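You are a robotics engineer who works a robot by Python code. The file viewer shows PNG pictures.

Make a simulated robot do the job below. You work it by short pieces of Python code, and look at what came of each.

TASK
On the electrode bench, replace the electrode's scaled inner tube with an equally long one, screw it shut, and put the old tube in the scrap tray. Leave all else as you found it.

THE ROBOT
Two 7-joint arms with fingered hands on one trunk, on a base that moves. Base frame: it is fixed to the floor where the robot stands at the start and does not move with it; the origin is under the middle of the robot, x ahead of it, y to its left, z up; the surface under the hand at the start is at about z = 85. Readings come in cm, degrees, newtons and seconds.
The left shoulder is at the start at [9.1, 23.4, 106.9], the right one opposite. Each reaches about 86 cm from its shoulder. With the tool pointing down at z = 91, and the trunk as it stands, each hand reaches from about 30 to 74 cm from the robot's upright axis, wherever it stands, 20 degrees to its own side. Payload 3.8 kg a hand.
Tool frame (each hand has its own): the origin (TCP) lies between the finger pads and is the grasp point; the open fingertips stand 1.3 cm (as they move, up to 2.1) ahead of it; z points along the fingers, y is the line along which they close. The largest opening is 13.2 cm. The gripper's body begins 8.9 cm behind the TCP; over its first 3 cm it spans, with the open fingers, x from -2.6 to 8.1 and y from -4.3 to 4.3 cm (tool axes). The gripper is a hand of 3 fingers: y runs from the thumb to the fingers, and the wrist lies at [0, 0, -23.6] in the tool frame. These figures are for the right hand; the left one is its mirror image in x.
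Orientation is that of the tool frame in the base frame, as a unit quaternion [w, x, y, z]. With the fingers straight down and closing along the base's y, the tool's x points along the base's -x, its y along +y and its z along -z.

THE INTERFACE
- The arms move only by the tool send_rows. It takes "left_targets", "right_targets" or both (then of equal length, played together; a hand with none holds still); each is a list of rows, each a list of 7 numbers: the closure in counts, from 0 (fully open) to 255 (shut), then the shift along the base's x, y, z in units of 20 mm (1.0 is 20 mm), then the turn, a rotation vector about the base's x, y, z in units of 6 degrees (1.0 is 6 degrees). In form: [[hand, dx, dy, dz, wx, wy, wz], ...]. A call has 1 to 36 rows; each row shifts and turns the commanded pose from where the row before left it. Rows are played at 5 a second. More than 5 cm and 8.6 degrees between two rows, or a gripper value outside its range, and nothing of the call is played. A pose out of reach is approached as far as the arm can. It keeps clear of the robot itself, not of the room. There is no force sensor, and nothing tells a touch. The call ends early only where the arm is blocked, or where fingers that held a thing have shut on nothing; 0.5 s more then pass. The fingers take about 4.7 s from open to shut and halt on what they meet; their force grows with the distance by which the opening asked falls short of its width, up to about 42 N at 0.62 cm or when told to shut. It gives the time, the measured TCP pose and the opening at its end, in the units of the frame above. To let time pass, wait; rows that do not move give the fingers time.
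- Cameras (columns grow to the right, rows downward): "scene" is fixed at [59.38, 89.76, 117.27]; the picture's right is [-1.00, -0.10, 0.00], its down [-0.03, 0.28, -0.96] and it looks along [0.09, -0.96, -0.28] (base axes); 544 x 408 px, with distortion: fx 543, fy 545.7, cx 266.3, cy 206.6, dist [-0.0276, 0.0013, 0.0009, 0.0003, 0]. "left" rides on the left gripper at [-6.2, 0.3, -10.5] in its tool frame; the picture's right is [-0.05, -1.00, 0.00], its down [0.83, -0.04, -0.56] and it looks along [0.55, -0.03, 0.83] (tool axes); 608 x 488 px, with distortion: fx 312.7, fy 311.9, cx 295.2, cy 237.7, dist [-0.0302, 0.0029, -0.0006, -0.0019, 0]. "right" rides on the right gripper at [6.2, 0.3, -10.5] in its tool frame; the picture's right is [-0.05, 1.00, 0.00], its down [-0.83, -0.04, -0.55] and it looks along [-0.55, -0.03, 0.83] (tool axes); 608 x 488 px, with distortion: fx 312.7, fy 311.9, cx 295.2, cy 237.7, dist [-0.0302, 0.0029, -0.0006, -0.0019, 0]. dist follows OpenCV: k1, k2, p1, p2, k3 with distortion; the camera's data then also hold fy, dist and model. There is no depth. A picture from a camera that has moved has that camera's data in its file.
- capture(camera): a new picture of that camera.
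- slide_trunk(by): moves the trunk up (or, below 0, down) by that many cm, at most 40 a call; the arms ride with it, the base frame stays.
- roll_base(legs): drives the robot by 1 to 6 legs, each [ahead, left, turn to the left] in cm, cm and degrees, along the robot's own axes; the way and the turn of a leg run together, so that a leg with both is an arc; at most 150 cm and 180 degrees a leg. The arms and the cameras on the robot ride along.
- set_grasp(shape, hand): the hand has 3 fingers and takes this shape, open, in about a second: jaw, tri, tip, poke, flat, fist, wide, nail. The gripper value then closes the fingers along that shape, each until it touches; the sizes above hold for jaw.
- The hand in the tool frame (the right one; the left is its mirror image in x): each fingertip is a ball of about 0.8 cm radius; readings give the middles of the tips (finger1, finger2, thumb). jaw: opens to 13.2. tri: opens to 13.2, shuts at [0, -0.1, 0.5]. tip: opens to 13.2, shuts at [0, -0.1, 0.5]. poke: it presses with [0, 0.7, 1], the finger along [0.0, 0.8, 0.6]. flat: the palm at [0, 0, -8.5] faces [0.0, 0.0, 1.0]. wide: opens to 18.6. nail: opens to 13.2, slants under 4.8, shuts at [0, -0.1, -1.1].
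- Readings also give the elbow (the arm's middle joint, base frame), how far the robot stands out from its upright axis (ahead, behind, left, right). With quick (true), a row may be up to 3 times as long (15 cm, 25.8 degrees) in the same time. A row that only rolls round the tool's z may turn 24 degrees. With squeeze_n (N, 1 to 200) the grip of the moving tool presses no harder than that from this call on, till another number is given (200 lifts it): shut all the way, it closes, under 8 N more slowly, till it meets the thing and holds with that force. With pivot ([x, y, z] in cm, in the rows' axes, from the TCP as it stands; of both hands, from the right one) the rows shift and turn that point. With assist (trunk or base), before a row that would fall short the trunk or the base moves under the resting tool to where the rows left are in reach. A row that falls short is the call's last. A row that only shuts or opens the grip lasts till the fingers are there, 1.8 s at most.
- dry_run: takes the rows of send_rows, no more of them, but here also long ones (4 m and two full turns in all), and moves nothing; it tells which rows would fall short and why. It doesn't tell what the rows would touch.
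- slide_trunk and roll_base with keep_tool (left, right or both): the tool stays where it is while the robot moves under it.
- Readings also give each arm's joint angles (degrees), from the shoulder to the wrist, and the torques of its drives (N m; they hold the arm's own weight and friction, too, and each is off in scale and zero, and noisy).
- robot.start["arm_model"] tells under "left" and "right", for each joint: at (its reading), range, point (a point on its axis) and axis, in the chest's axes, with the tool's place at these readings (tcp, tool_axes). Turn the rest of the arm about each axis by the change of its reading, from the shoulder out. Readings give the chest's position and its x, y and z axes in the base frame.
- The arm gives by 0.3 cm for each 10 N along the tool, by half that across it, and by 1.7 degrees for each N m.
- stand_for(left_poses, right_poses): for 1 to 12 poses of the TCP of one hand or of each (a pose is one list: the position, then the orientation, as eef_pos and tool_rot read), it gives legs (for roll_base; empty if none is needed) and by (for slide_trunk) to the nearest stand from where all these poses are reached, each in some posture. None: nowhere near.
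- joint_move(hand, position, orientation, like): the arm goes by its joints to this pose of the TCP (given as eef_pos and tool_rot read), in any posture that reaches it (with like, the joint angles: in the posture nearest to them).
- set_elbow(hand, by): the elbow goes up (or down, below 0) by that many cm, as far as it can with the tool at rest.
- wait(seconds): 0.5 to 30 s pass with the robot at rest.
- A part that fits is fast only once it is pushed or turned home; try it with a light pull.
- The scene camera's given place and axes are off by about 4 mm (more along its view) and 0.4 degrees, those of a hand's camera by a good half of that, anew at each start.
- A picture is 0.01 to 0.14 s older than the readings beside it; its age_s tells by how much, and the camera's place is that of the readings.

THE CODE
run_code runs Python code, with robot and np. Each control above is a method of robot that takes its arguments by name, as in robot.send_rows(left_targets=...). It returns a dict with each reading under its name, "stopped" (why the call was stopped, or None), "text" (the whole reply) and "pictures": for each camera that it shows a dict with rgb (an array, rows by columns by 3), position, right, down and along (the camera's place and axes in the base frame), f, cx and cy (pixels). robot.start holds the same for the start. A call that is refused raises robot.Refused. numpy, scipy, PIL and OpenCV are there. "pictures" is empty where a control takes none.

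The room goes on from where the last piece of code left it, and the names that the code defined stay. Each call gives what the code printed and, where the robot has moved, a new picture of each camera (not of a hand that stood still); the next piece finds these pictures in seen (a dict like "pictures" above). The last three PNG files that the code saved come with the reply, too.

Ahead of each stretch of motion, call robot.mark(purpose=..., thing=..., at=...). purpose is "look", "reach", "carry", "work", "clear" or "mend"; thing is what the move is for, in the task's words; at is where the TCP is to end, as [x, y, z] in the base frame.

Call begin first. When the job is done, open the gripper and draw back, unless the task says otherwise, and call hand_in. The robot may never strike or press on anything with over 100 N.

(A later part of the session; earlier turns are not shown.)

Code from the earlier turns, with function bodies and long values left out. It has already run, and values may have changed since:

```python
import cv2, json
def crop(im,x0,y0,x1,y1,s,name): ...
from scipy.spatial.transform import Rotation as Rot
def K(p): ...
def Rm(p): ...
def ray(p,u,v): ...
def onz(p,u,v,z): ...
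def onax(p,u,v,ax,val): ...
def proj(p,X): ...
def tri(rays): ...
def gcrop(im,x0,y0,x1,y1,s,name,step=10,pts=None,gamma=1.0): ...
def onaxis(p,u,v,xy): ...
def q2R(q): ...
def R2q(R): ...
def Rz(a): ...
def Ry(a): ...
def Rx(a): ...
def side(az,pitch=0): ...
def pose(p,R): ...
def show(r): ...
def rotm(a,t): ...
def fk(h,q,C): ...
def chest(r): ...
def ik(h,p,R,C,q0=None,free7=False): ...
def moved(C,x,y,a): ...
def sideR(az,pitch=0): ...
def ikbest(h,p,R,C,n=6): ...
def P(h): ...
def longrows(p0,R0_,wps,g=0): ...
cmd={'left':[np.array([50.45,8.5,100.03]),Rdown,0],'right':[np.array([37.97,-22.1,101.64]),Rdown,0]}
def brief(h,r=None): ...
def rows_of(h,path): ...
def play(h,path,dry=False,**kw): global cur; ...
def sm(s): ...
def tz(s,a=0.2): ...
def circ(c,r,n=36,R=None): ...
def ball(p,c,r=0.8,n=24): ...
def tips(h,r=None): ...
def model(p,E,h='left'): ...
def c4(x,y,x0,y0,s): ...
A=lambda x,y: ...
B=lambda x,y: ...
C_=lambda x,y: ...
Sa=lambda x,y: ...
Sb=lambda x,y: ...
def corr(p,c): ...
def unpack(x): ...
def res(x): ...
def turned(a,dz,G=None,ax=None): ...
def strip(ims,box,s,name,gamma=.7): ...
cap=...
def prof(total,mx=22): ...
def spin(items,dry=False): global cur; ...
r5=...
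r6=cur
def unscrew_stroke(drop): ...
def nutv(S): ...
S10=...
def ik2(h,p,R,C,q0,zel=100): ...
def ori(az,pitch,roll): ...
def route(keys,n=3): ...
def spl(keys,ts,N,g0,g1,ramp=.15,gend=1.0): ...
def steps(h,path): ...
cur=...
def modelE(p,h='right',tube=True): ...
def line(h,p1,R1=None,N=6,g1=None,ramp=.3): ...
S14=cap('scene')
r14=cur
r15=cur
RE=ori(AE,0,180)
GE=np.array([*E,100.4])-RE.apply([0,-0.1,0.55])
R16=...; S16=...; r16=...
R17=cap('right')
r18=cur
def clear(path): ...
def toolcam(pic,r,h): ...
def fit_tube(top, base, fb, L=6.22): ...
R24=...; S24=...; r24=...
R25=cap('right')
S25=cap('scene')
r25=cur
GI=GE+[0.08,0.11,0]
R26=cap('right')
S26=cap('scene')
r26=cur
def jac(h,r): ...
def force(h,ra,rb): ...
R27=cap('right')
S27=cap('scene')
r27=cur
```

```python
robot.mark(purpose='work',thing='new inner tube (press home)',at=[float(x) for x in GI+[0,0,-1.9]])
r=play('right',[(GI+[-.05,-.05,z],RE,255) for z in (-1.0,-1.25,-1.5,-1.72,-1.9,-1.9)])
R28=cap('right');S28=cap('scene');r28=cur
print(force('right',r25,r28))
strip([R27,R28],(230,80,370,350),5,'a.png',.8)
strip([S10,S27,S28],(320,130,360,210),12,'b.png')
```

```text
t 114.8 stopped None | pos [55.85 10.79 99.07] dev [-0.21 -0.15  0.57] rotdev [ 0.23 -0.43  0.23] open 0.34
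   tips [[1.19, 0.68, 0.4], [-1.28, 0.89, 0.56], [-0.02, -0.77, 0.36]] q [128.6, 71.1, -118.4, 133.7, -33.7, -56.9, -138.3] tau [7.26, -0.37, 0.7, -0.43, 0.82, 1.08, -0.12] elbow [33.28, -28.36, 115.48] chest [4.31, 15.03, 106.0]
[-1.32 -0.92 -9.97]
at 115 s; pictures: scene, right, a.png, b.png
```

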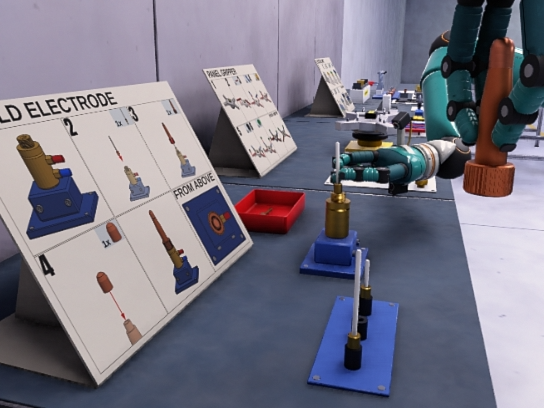

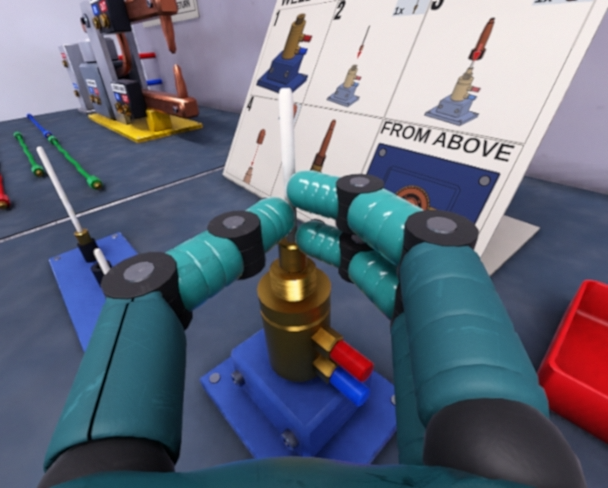

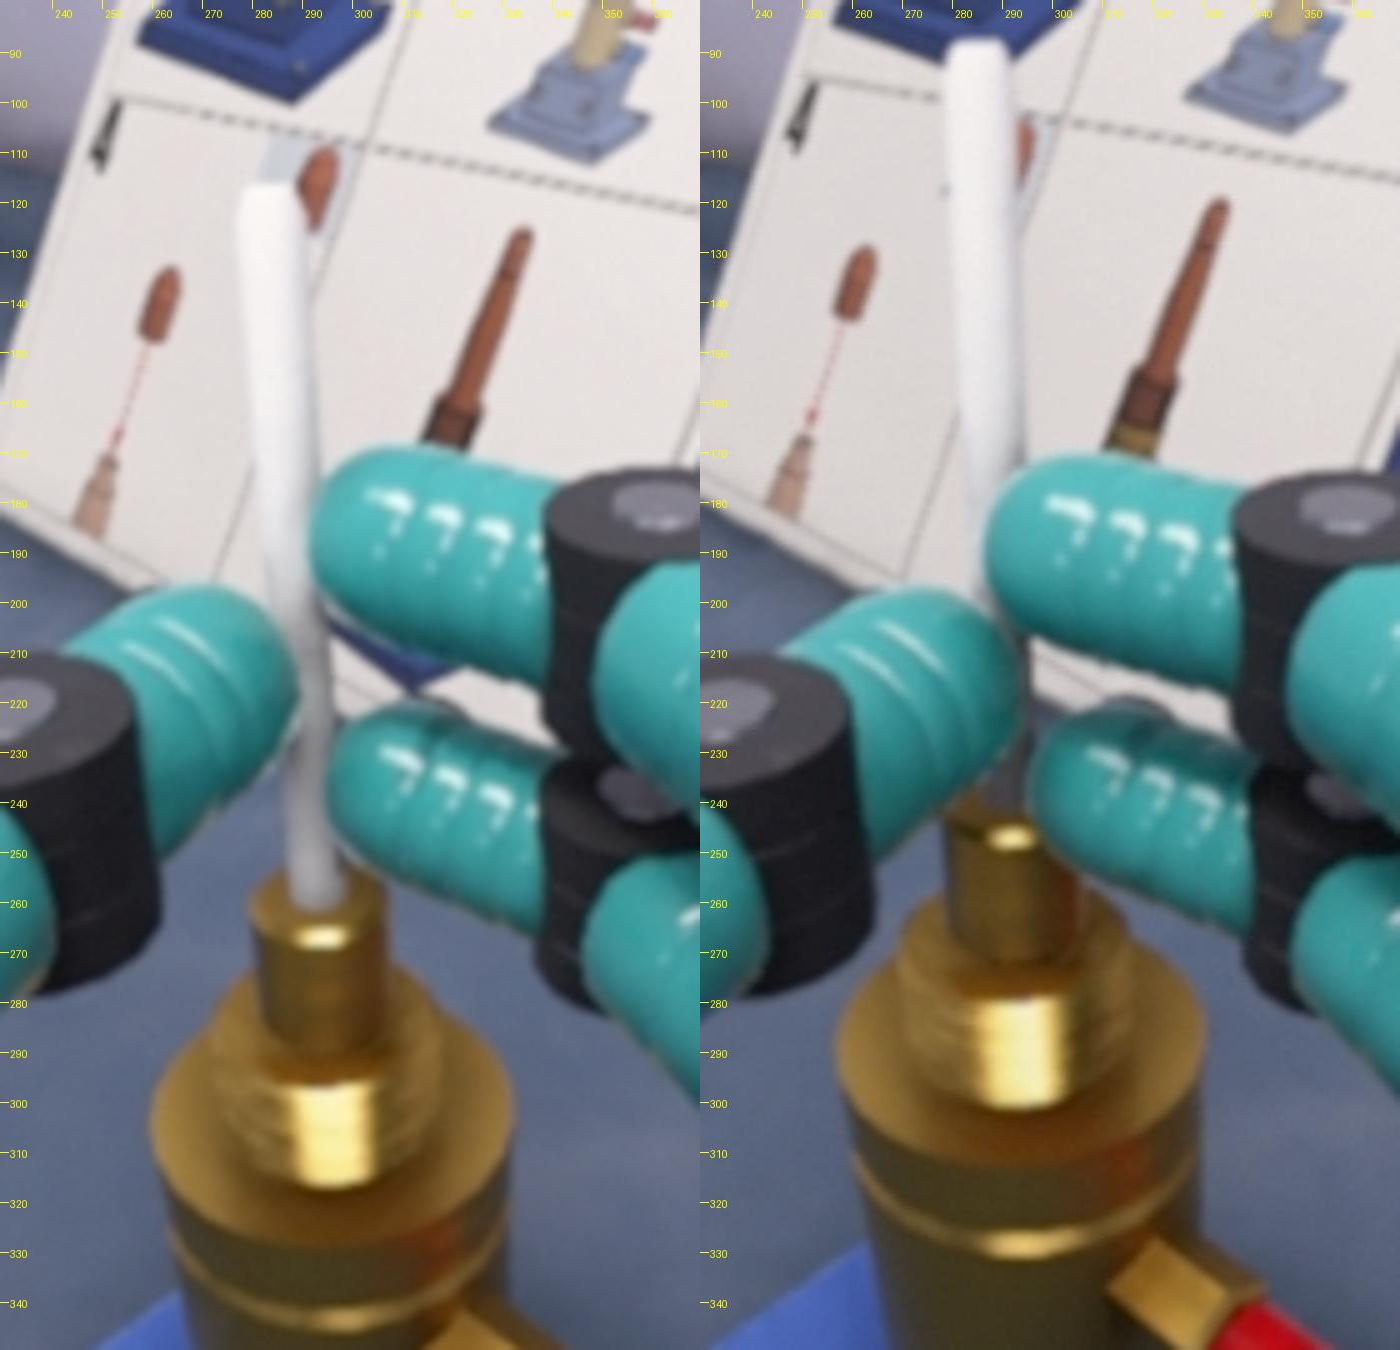

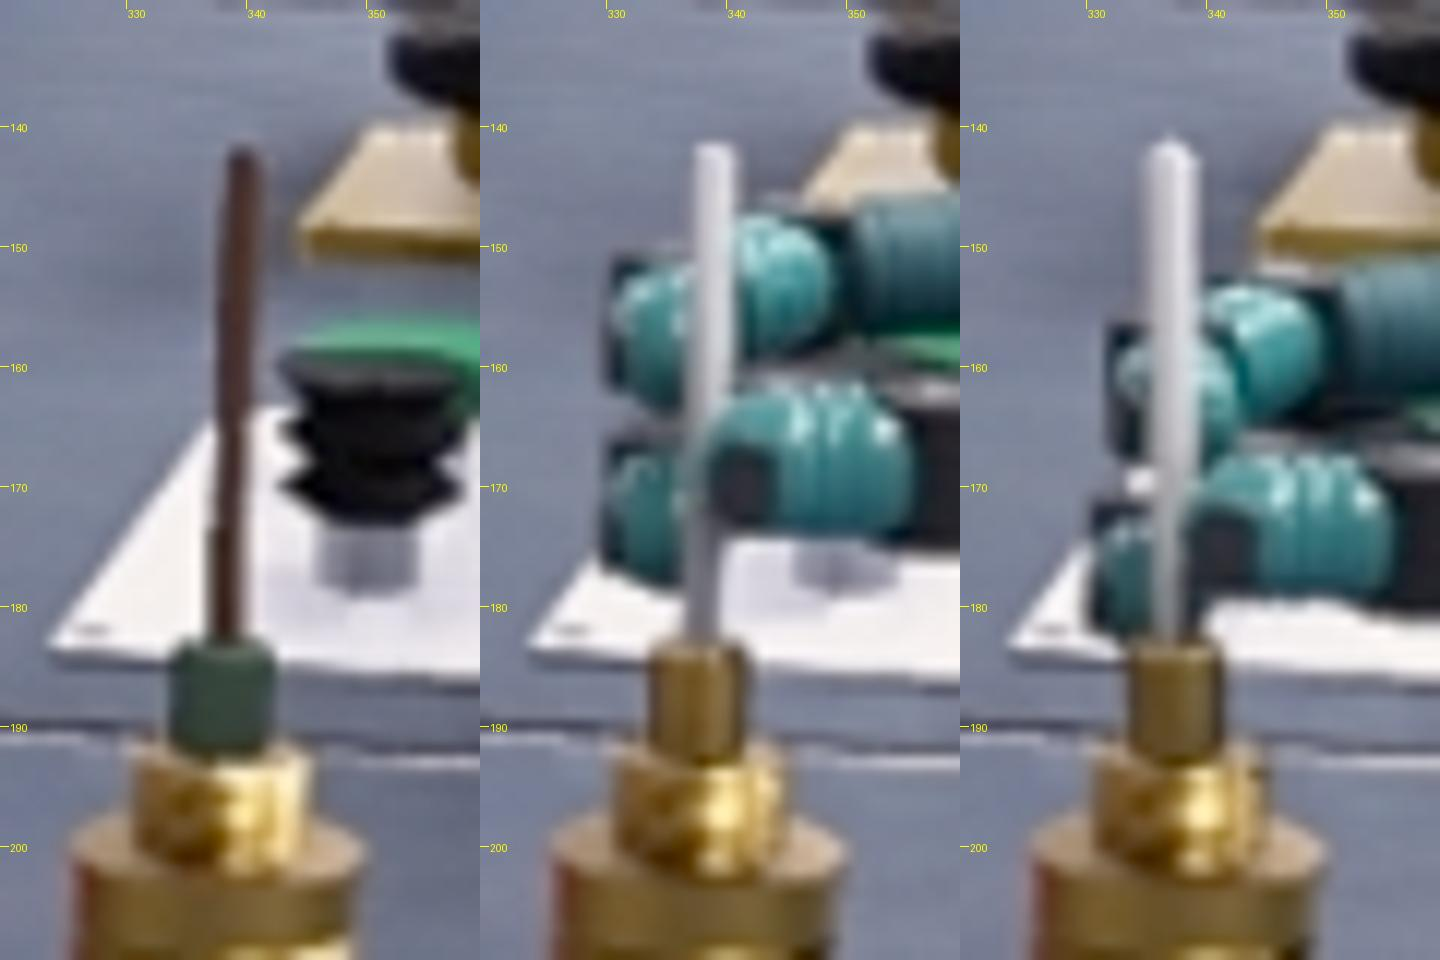

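```python
robot.mark(purpose='work',thing='new inner tube (check with a light pull)',at=[float(x) for x in GI+[0,0,-.3]])
r=play('right',[(GI+[-.05,-.05,-1.6],RE,255),(GI+[-.05,-.05,-1.4],RE,255),(GI+[-.05,-.05,-1.4],RE,227),(GI+[0,0,-1.0],RE,227),(GI+[0,0,-0.6],RE,227),(GI+[0,0,-0.4],RE,227)])
R29=cap('right');S29=cap('scene');r29=cur
strip([R16,R29],(230,100,370,350),5,'a.png',.8)
strip([S10,S28,S29],(320,130,360,210),12,'b.png')
```

```text
t 116.9 stopped None | pos [56.14 10.9  99.96] dev [ 0.03 -0.09 -0.04] rotdev [-0.03  0.33  0.38] open 1.49
   tips [[1.2, 1.48, 0.49], [-1.23, 1.48, 0.5], [0.0, -1.62, 0.4]] q [130.5, 71.8, -117.9, 134.1, -31.1, -55.2, -138.9] tau [13.02, 2.12, 4.95, -0.82, -0.64, -0.36, -0.15] elbow [32.88, -28.3, 116.31] chest [4.4, 15.13, 106.1]
at 117 s; pictures: scene, right, a.png, b.png
```

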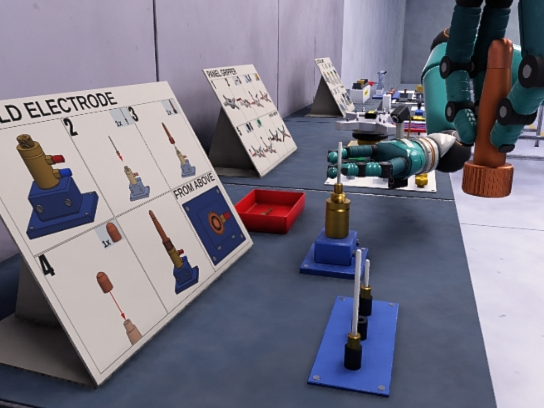

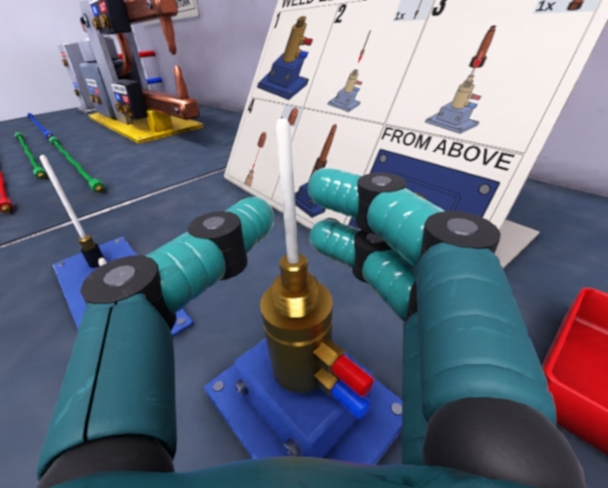

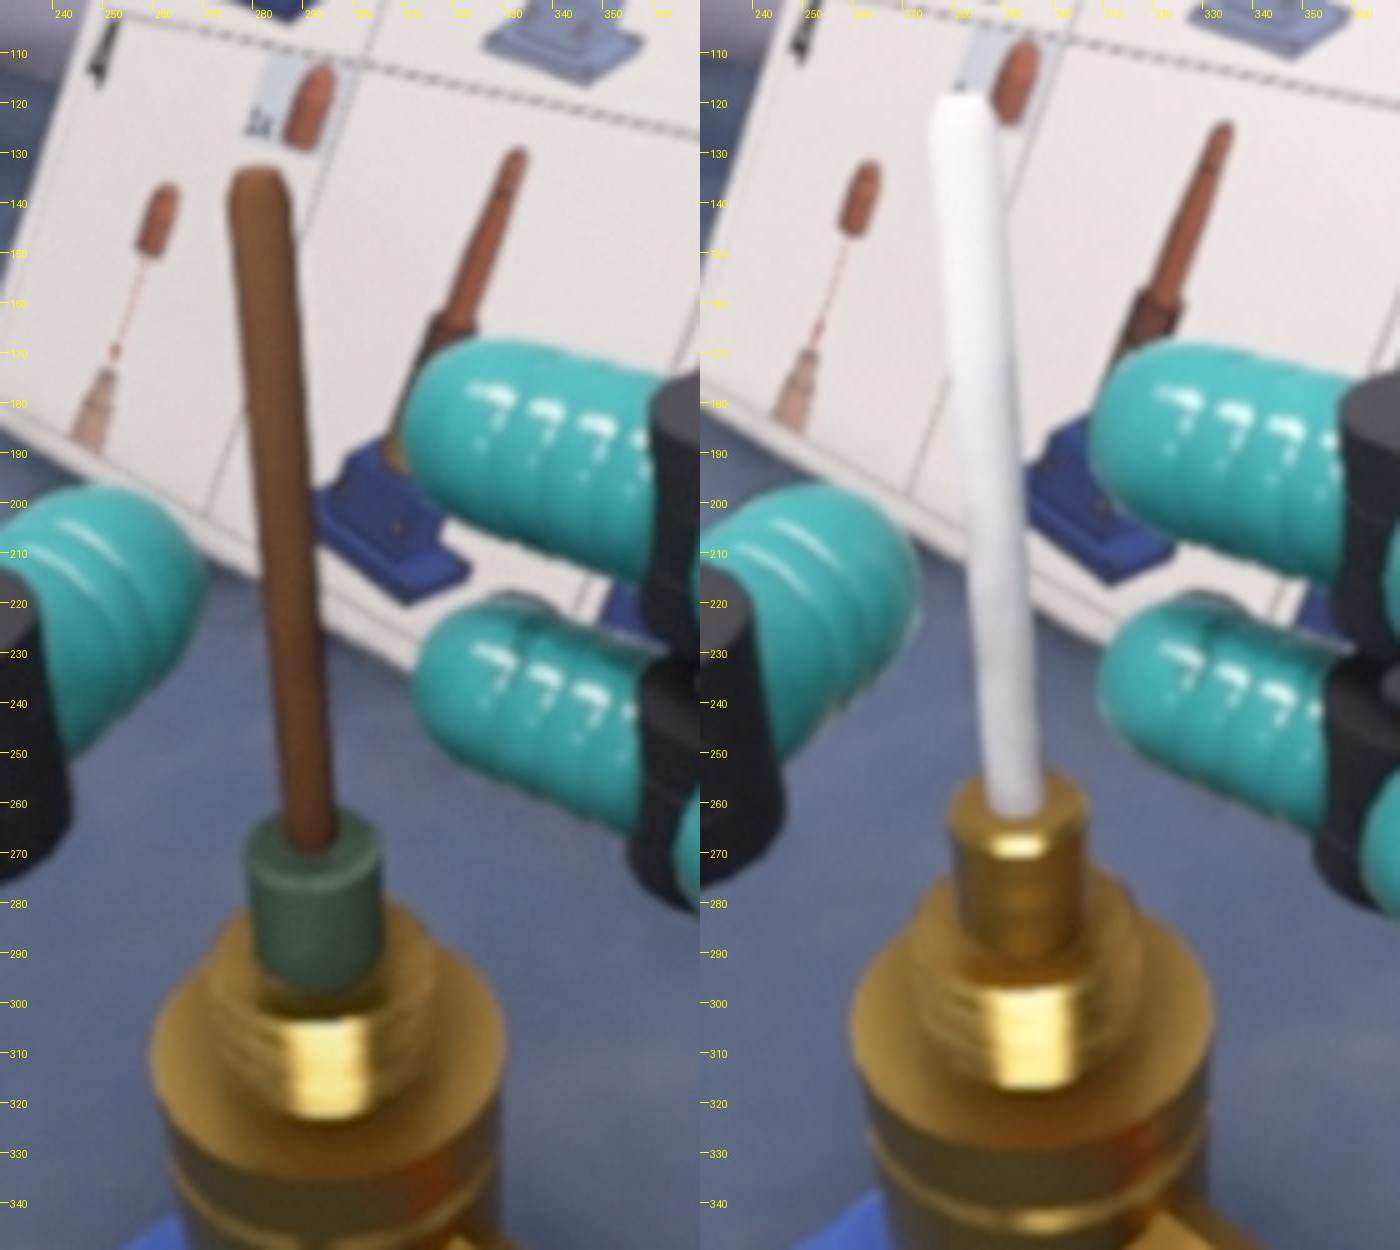

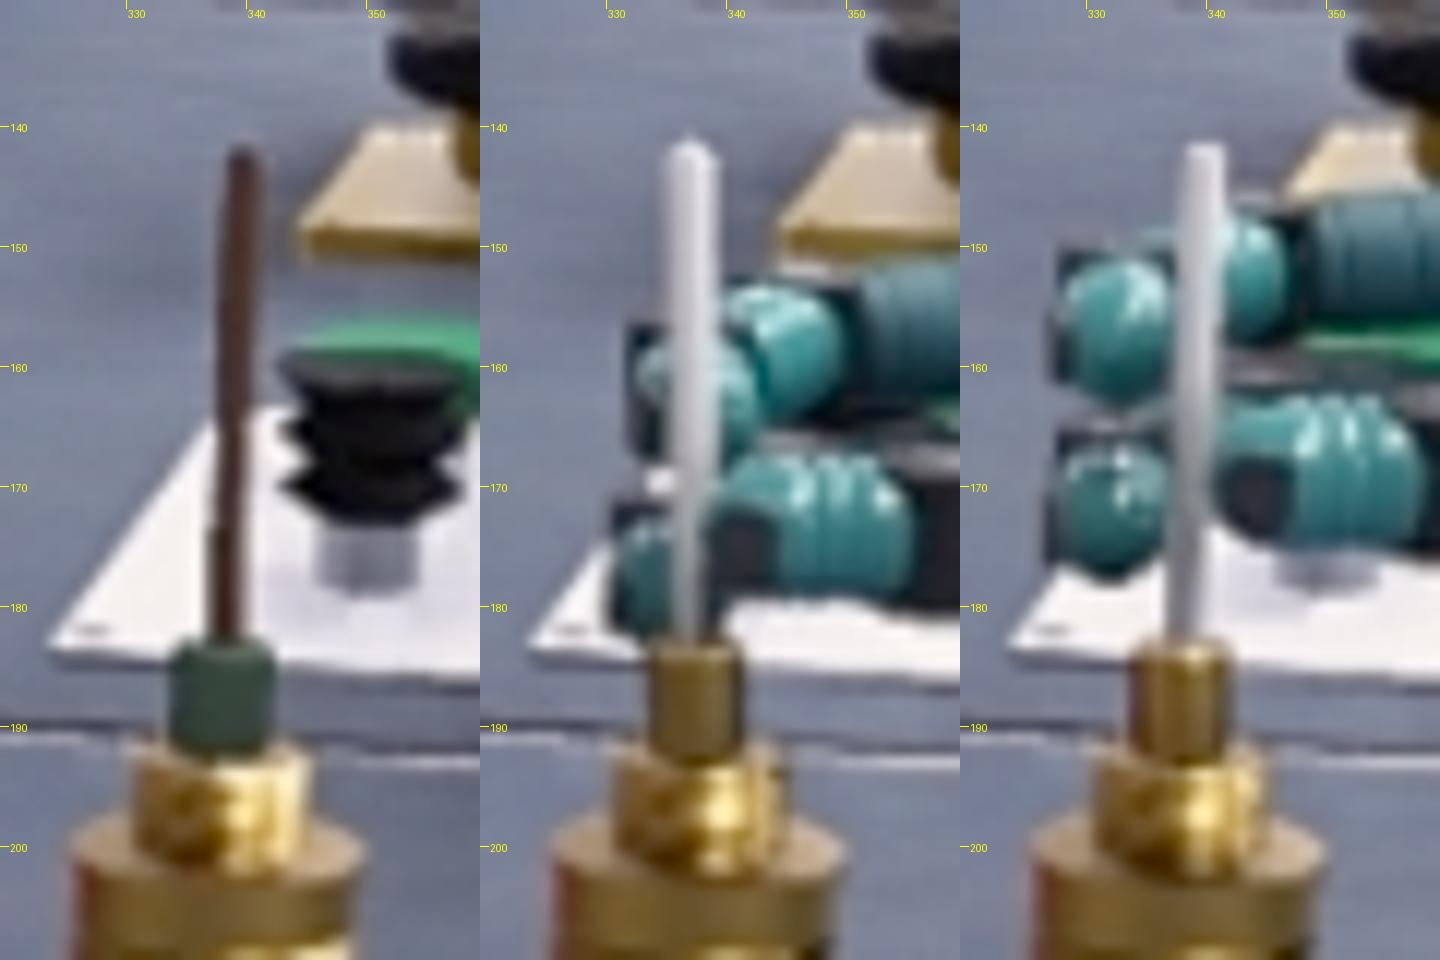

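```python
p=GI+[-0.04,0.04,-0.4]
r=play('right',[(p,RE,227),(p,RE,255)],squeeze_n=7);R30=cap('right');S30=cap('scene');r30=cur
r=play('right',[(p+[0,0,.08],RE,255),(p+[0,0,.16],RE,255)]);R31=cap('right');S31=cap('scene');r31=cur
print(force('right',r30,r31),force('right',r29,r31))
strip([R29,R30,R31],(262,240,326,335),8,'a.png',.8)
strip([S29,S30,S31],(320,130,360,210),12,'b.png')
def shift(a,b,box):
    x0,y0,x1,y1=box;g=lambda p:cv2.cvtColor(p['rgb'],cv2.COLOR_RGB2GRAY).astype(np.float32)
    W=np.array([[1,0,x0],[0,1,y0]],np.float32)
    c,W=cv2.findTransformECC(g(a)[y0:y1,x0:x1].copy(),g(b),W,cv2.MOTION_TRANSLATION,(3,100,1e-6),None,1);return W[:,2]-[x0,y0],round(c,3)
print('holder in hand cam',shift(R30,R31,(255,310,375,420)),'collar',shift(R30,R31,(278,255,308,274)),'tube top scene',shift(S30,S31,(334,137,346,146)),'fingers scene',shift(S30,S31,(343,147,380,176)))
```

```text
t 118.2 stopped None | pos [56.14 10.9  99.96] dev [ 0.07 -0.13 -0.04] rotdev [-0.11  0.31  0.3 ] open 0.2
   tips [[1.22, 0.99, 0.55], [-1.13, 0.9, 0.52], [0.03, -0.87, 0.39]] q [130.5, 71.8, -118.0, 134.1, -31.2, -55.2, -138.9] tau [12.35, 1.1, 4.91, -1.11, -0.71, -0.4, -0.14] elbow [32.88, -28.3, 116.31] chest [4.4, 15.13, 106.1]
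t 118.9 stopped None | pos [ 56.    10.93 100.1 ] dev [-0.07 -0.1  -0.06] rotdev [-0.08  0.23  0.28] open 0.2
   tips [[1.16, 0.9, 0.51], [-1.13, 0.9, 0.52], [0.03, -0.87, 0.39]] q [130.7, 71.9, -117.9, 134.3, -30.8, -55.2, -139.1] tau [13.11, 2.1, 5.3, -0.86, -0.69, -0.46, -0.09] elbow [32.57, -28.47, 116.63] chest [4.4, 15.13, 106.1]
[-0.89 -0.95  0.51] [0.2  0.08 0.5 ]
holder in hand cam (array([1.18, 1.47]), 0.992) collar (array([0.58, 0.03]), 0.987) tube top scene (array([ 0.59, -0.93]), 0.98) fingers scene (array([ 0.45, -0.95]), 0.97)
at 119 s; pictures: scene, right, a.png, b.png
```

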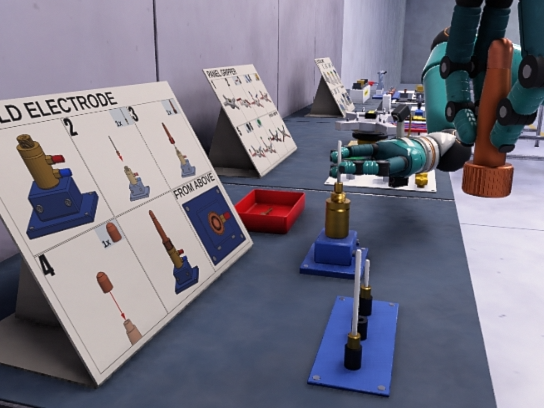

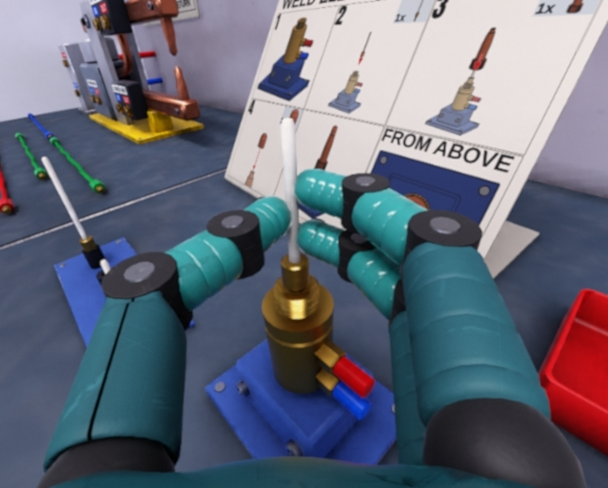

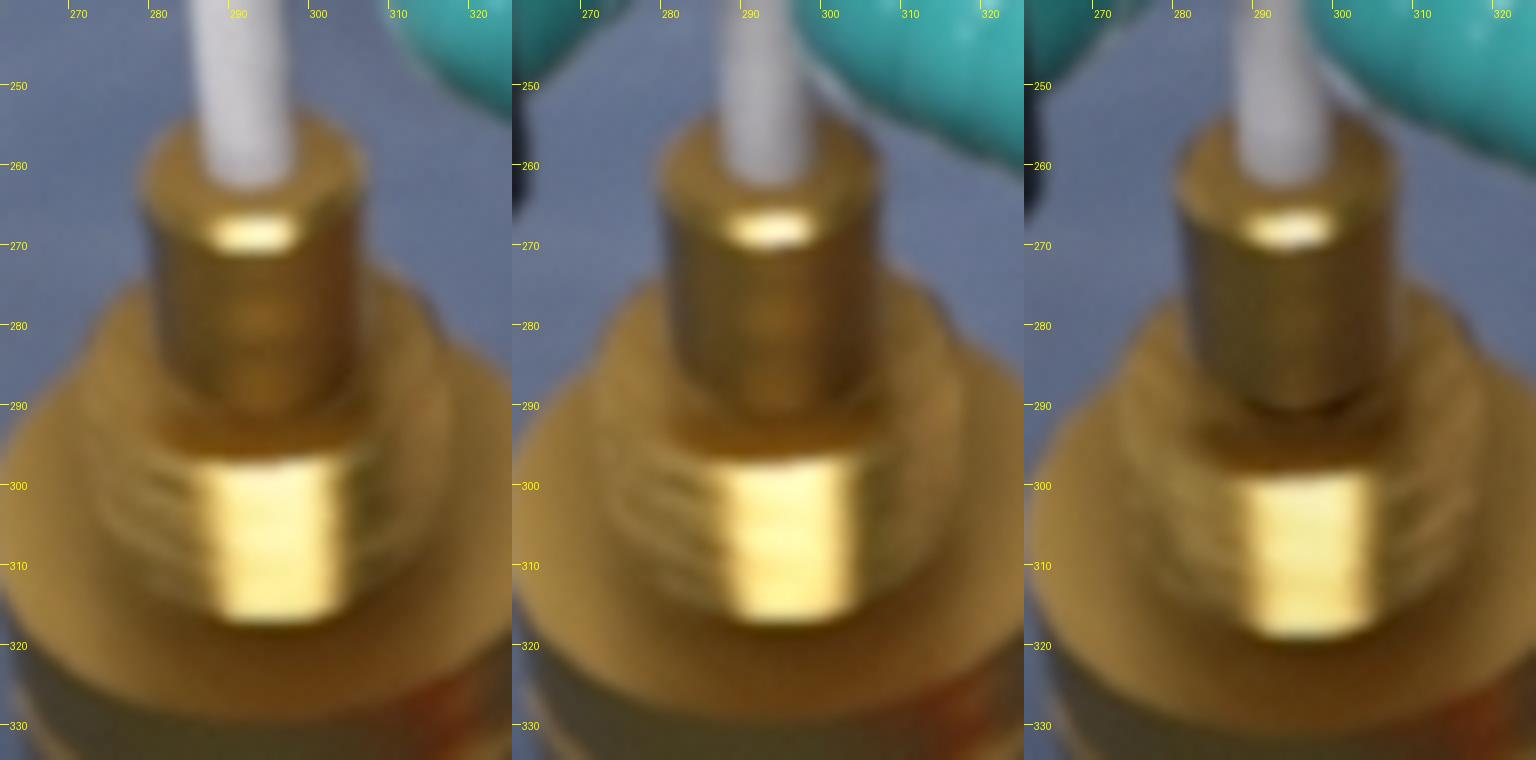

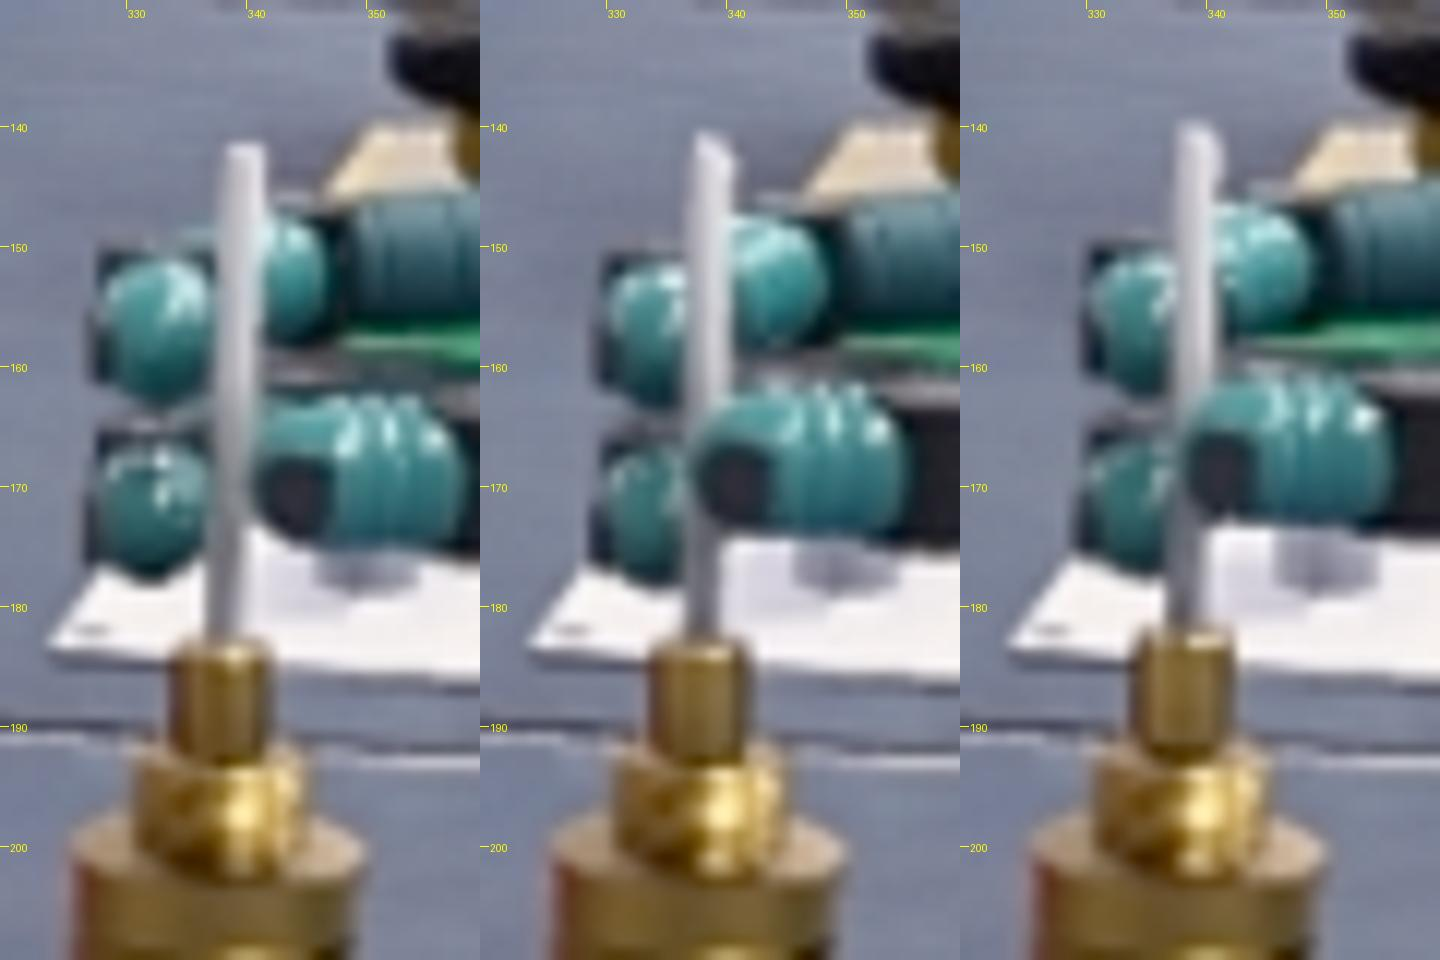

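```python
for n,S,Rr,rr in [(25,S25,R25,r25),(26,S26,R26,r26),(27,S27,R27,r27),(28,S28,R28,r28),(29,S29,R29,r29),(30,S30,R30,r30),(31,S31,R31,r31)]:
    g=lambda p:cv2.resize(p['rgb'],None,fx=4,fy=4,interpolation=cv2.INTER_CUBIC)
    def tm(a,b,box,m=16):
        x0,y0,x1,y1=[4*v for v in box];res=cv2.matchTemplate(g(b)[y0-4*m:y1+4*m,x0-4*m:x1+4*m],g(a)[y0:y1,x0:x1],cv2.TM_CCOEFF_NORMED);_,c,_,l=cv2.minMaxLoc(res);return np.array(l)/4-m,round(c,2)
    print(n,'hand body in scene',tm(S29,S,(388,150,420,176)),'holder in hand cam',tm(R29,Rr,(258,318,375,400),24),rr['right_eef_pos'])
```

```text
25 hand body in scene (array([ 0.5 , -9.75]), 0.96) holder in hand cam (array([ 0.75, 19.  ]), 0.94) [56.2, 10.95, 101.32]
26 hand body in scene (array([ 0.25, -2.5 ]), 0.97) holder in hand cam (array([0.5 , 5.25]), 0.99) [55.99, 10.97, 100.3]
27 hand body in scene (array([0.  , 0.25]), 0.98) holder in hand cam (array([ 0.25, -0.25]), 1.0) [56.08, 11.03, 99.95]
28 hand body in scene (array([0.25, 6.25]), 0.98) holder in hand cam (array([ -1.75, -14.5 ]), 0.95) [55.85, 10.79, 99.07]
29 hand body in scene (array([0., 0.]), 1.0) holder in hand cam (array([0., 0.]), 1.0) [56.14, 10.9, 99.96]
30 hand body in scene (array([ 0.  , -0.25]), 0.98) holder in hand cam (array([0., 0.]), 1.0) [56.14, 10.9, 99.96]
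31 hand body in scene (array([ 0.25, -1.25]), 0.98) holder in hand cam (array([1.25, 1.5 ]), 1.0) [56.0, 10.93, 100.1]
at 119 s; pictures: none, as the robot has not moved
```

```python
GL=GI+[0.065,0,-1.22]
robot.mark(purpose='work',thing='new inner tube (lift clear, press home again)',at=[float(x) for x in GL])
p,R,g=cmd['right'];cmd['right'][2]=227;path=[(p,R,227)]+line('right',GL,N=4);cmd['right'][2]=255
r=play('right',path);R32=cap('right');S32=cap('scene');r32=cur
r=play('right',[(GL,RE,255)],squeeze_n=7);R33=cap('right');S33=cap('scene');r33=cur
print('tube top scene vs seated',shift(S29,S32,(334,137,344,146)))
strip([R32,R33],(230,70,370,330),5,'a.png',.8)
strip([S29,S32,S33],(320,130,360,210),12,'b.png')
```

```text
t 121.2 stopped None | pos [56.23 10.88 99.04] dev [ 0.06 -0.11 -0.14] rotdev [-0.03  0.33  0.23] open 1.39
   tips [[1.17, 1.55, 0.61], [-1.2, 1.46, 0.5], [-0.03, -1.61, 0.37]] q [129.0, 71.3, -117.9, 133.5, -32.5, -55.8, -138.6] tau [13.33, 1.85, 4.95, -1.28, -0.62, -0.35, -0.17] elbow [32.98, -27.96, 115.78] chest [4.4, 15.12, 106.1]
t 122.7 stopped None | pos [56.25 10.9  99.21] dev [ 0.08 -0.09  0.03] rotdev [-0.11  0.31  0.15] open 0.07
   tips [[1.2, 0.93, 0.5], [-1.18, 0.94, 0.63], [-0.03, -0.88, 0.44]] q [129.1, 71.3, -117.9, 133.5, -32.4, -55.7, -138.7] tau [12.47, 1.92, 4.45, -0.48, -0.55, -0.15, -0.09] elbow [32.98, -27.96, 115.78] chest [4.39, 15.12, 106.1]
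tube top scene vs seated (array([-0.07, -0.15]), 0.99)
at 123 s; pictures: scene, right, a.png, b.png
```

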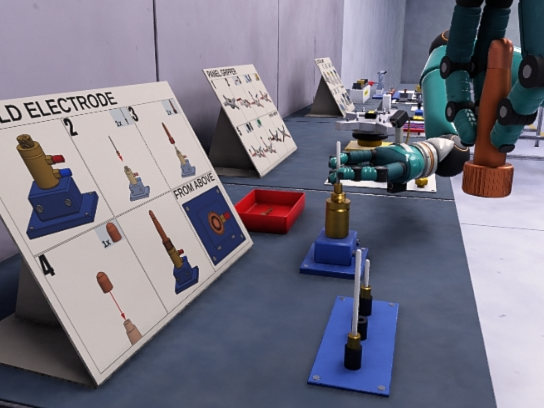

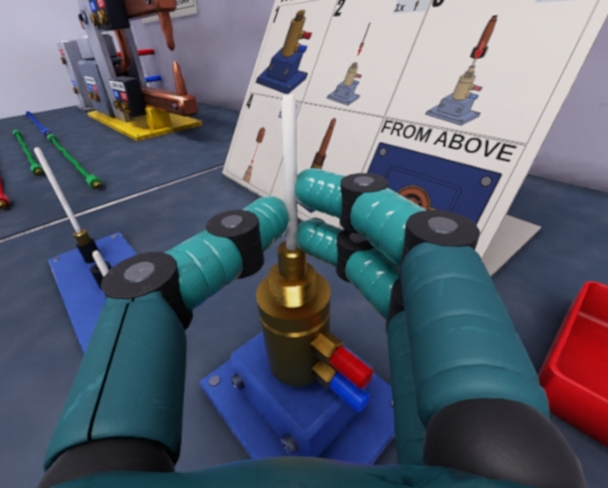

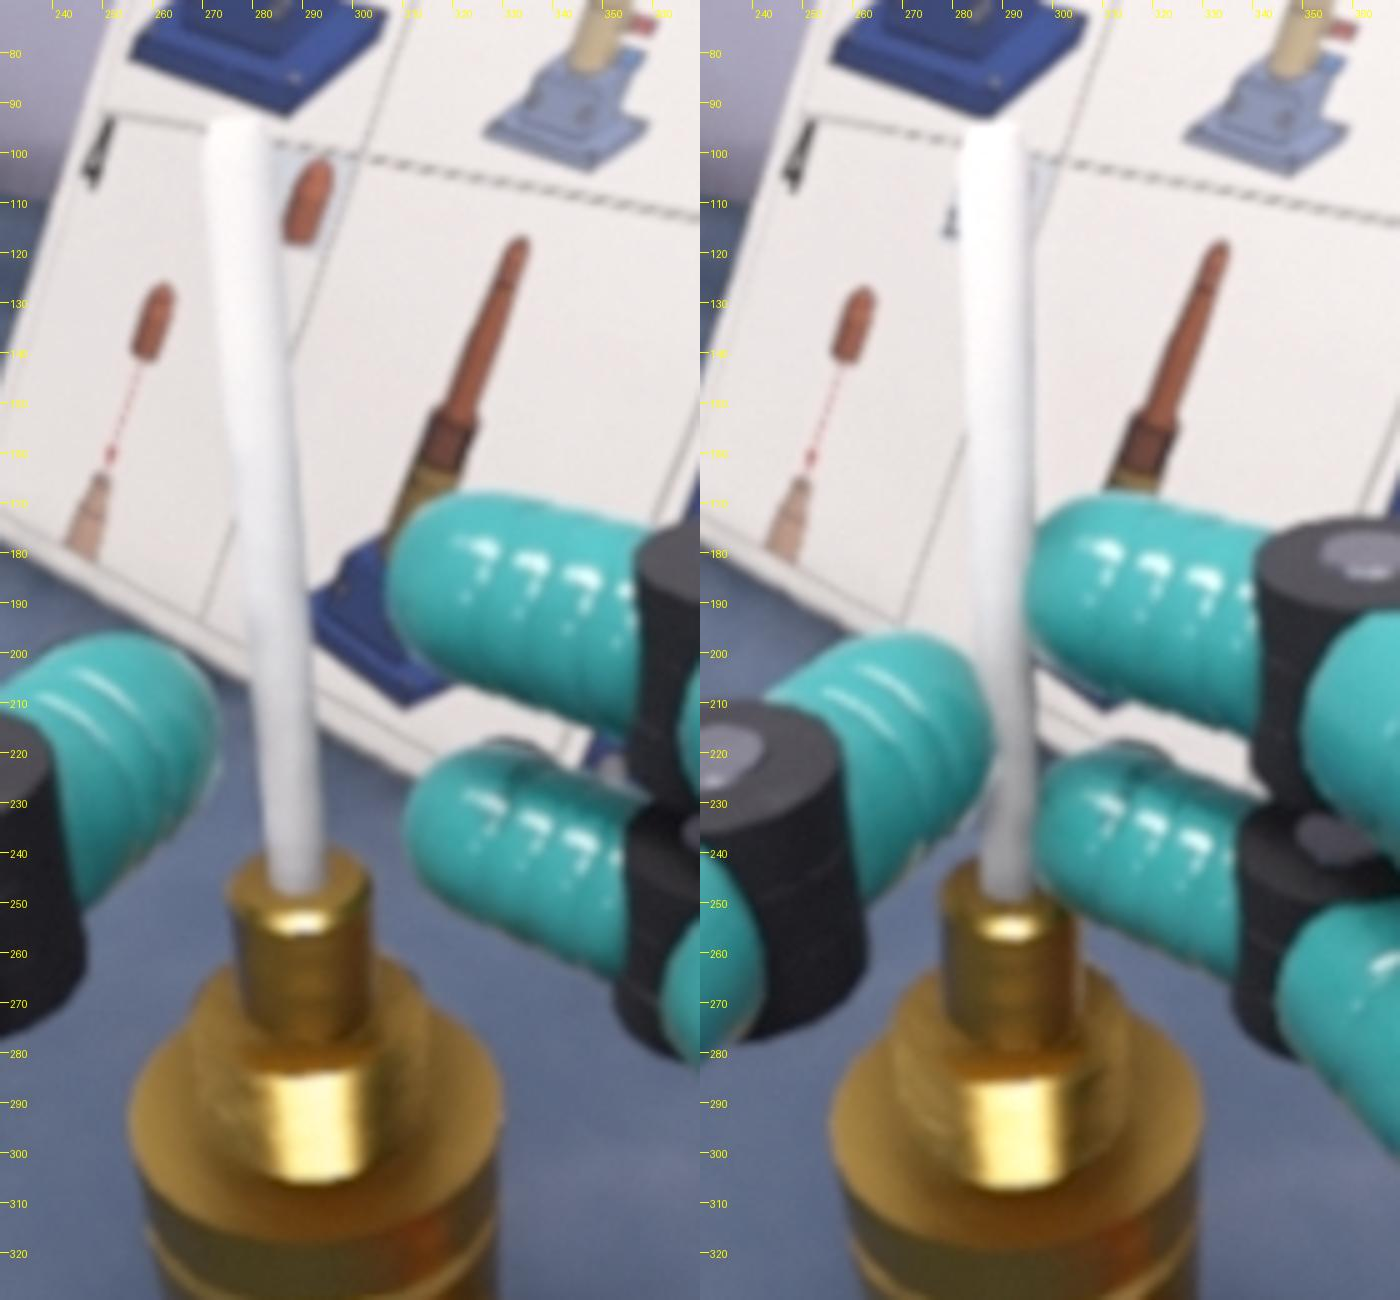

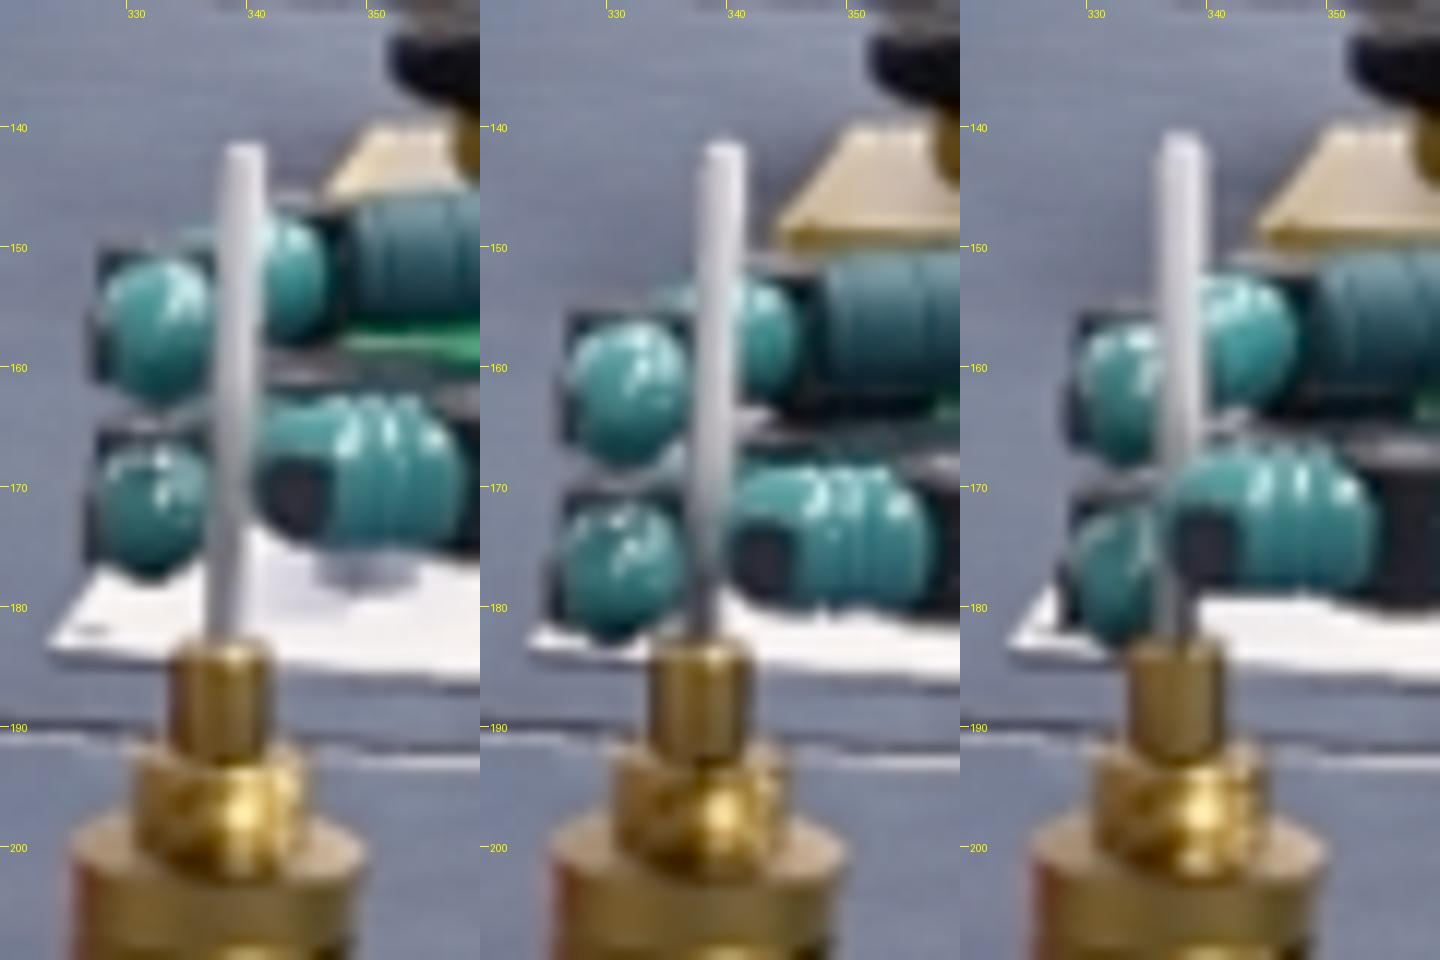

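```python
r=play('right',line('right',GL+[0,0,2.6],N=6))
R34=cap('right');S34=cap('scene');r34=cur
strip([R33,R34],(250,80,340,340),5,'a.png',.8)
strip([S24,S34],(320,115,360,205),13,'b.png')
strip([R24,R34],(268,255,322,340),12,'c.png',.7)
```

```text
t 124.3 stopped None | pos [ 56.05  10.9  101.73] dev [-0.12 -0.09 -0.05] rotdev [-0.03  0.33  0.38] open 0.09
   tips [[1.2, 0.93, 0.5], [-1.24, 0.81, 0.54], [-0.03, -0.88, 0.44]] q [132.8, 73.3, -117.0, 134.8, -28.1, -53.3, -140.0] tau [12.57, 1.79, 5.07, -0.87, -0.67, -0.55, -0.12] elbow [31.99, -28.85, 117.08] chest [4.4, 15.13, 106.1]
at 124 s; pictures: scene, right, a.png, b.png, c.png
```

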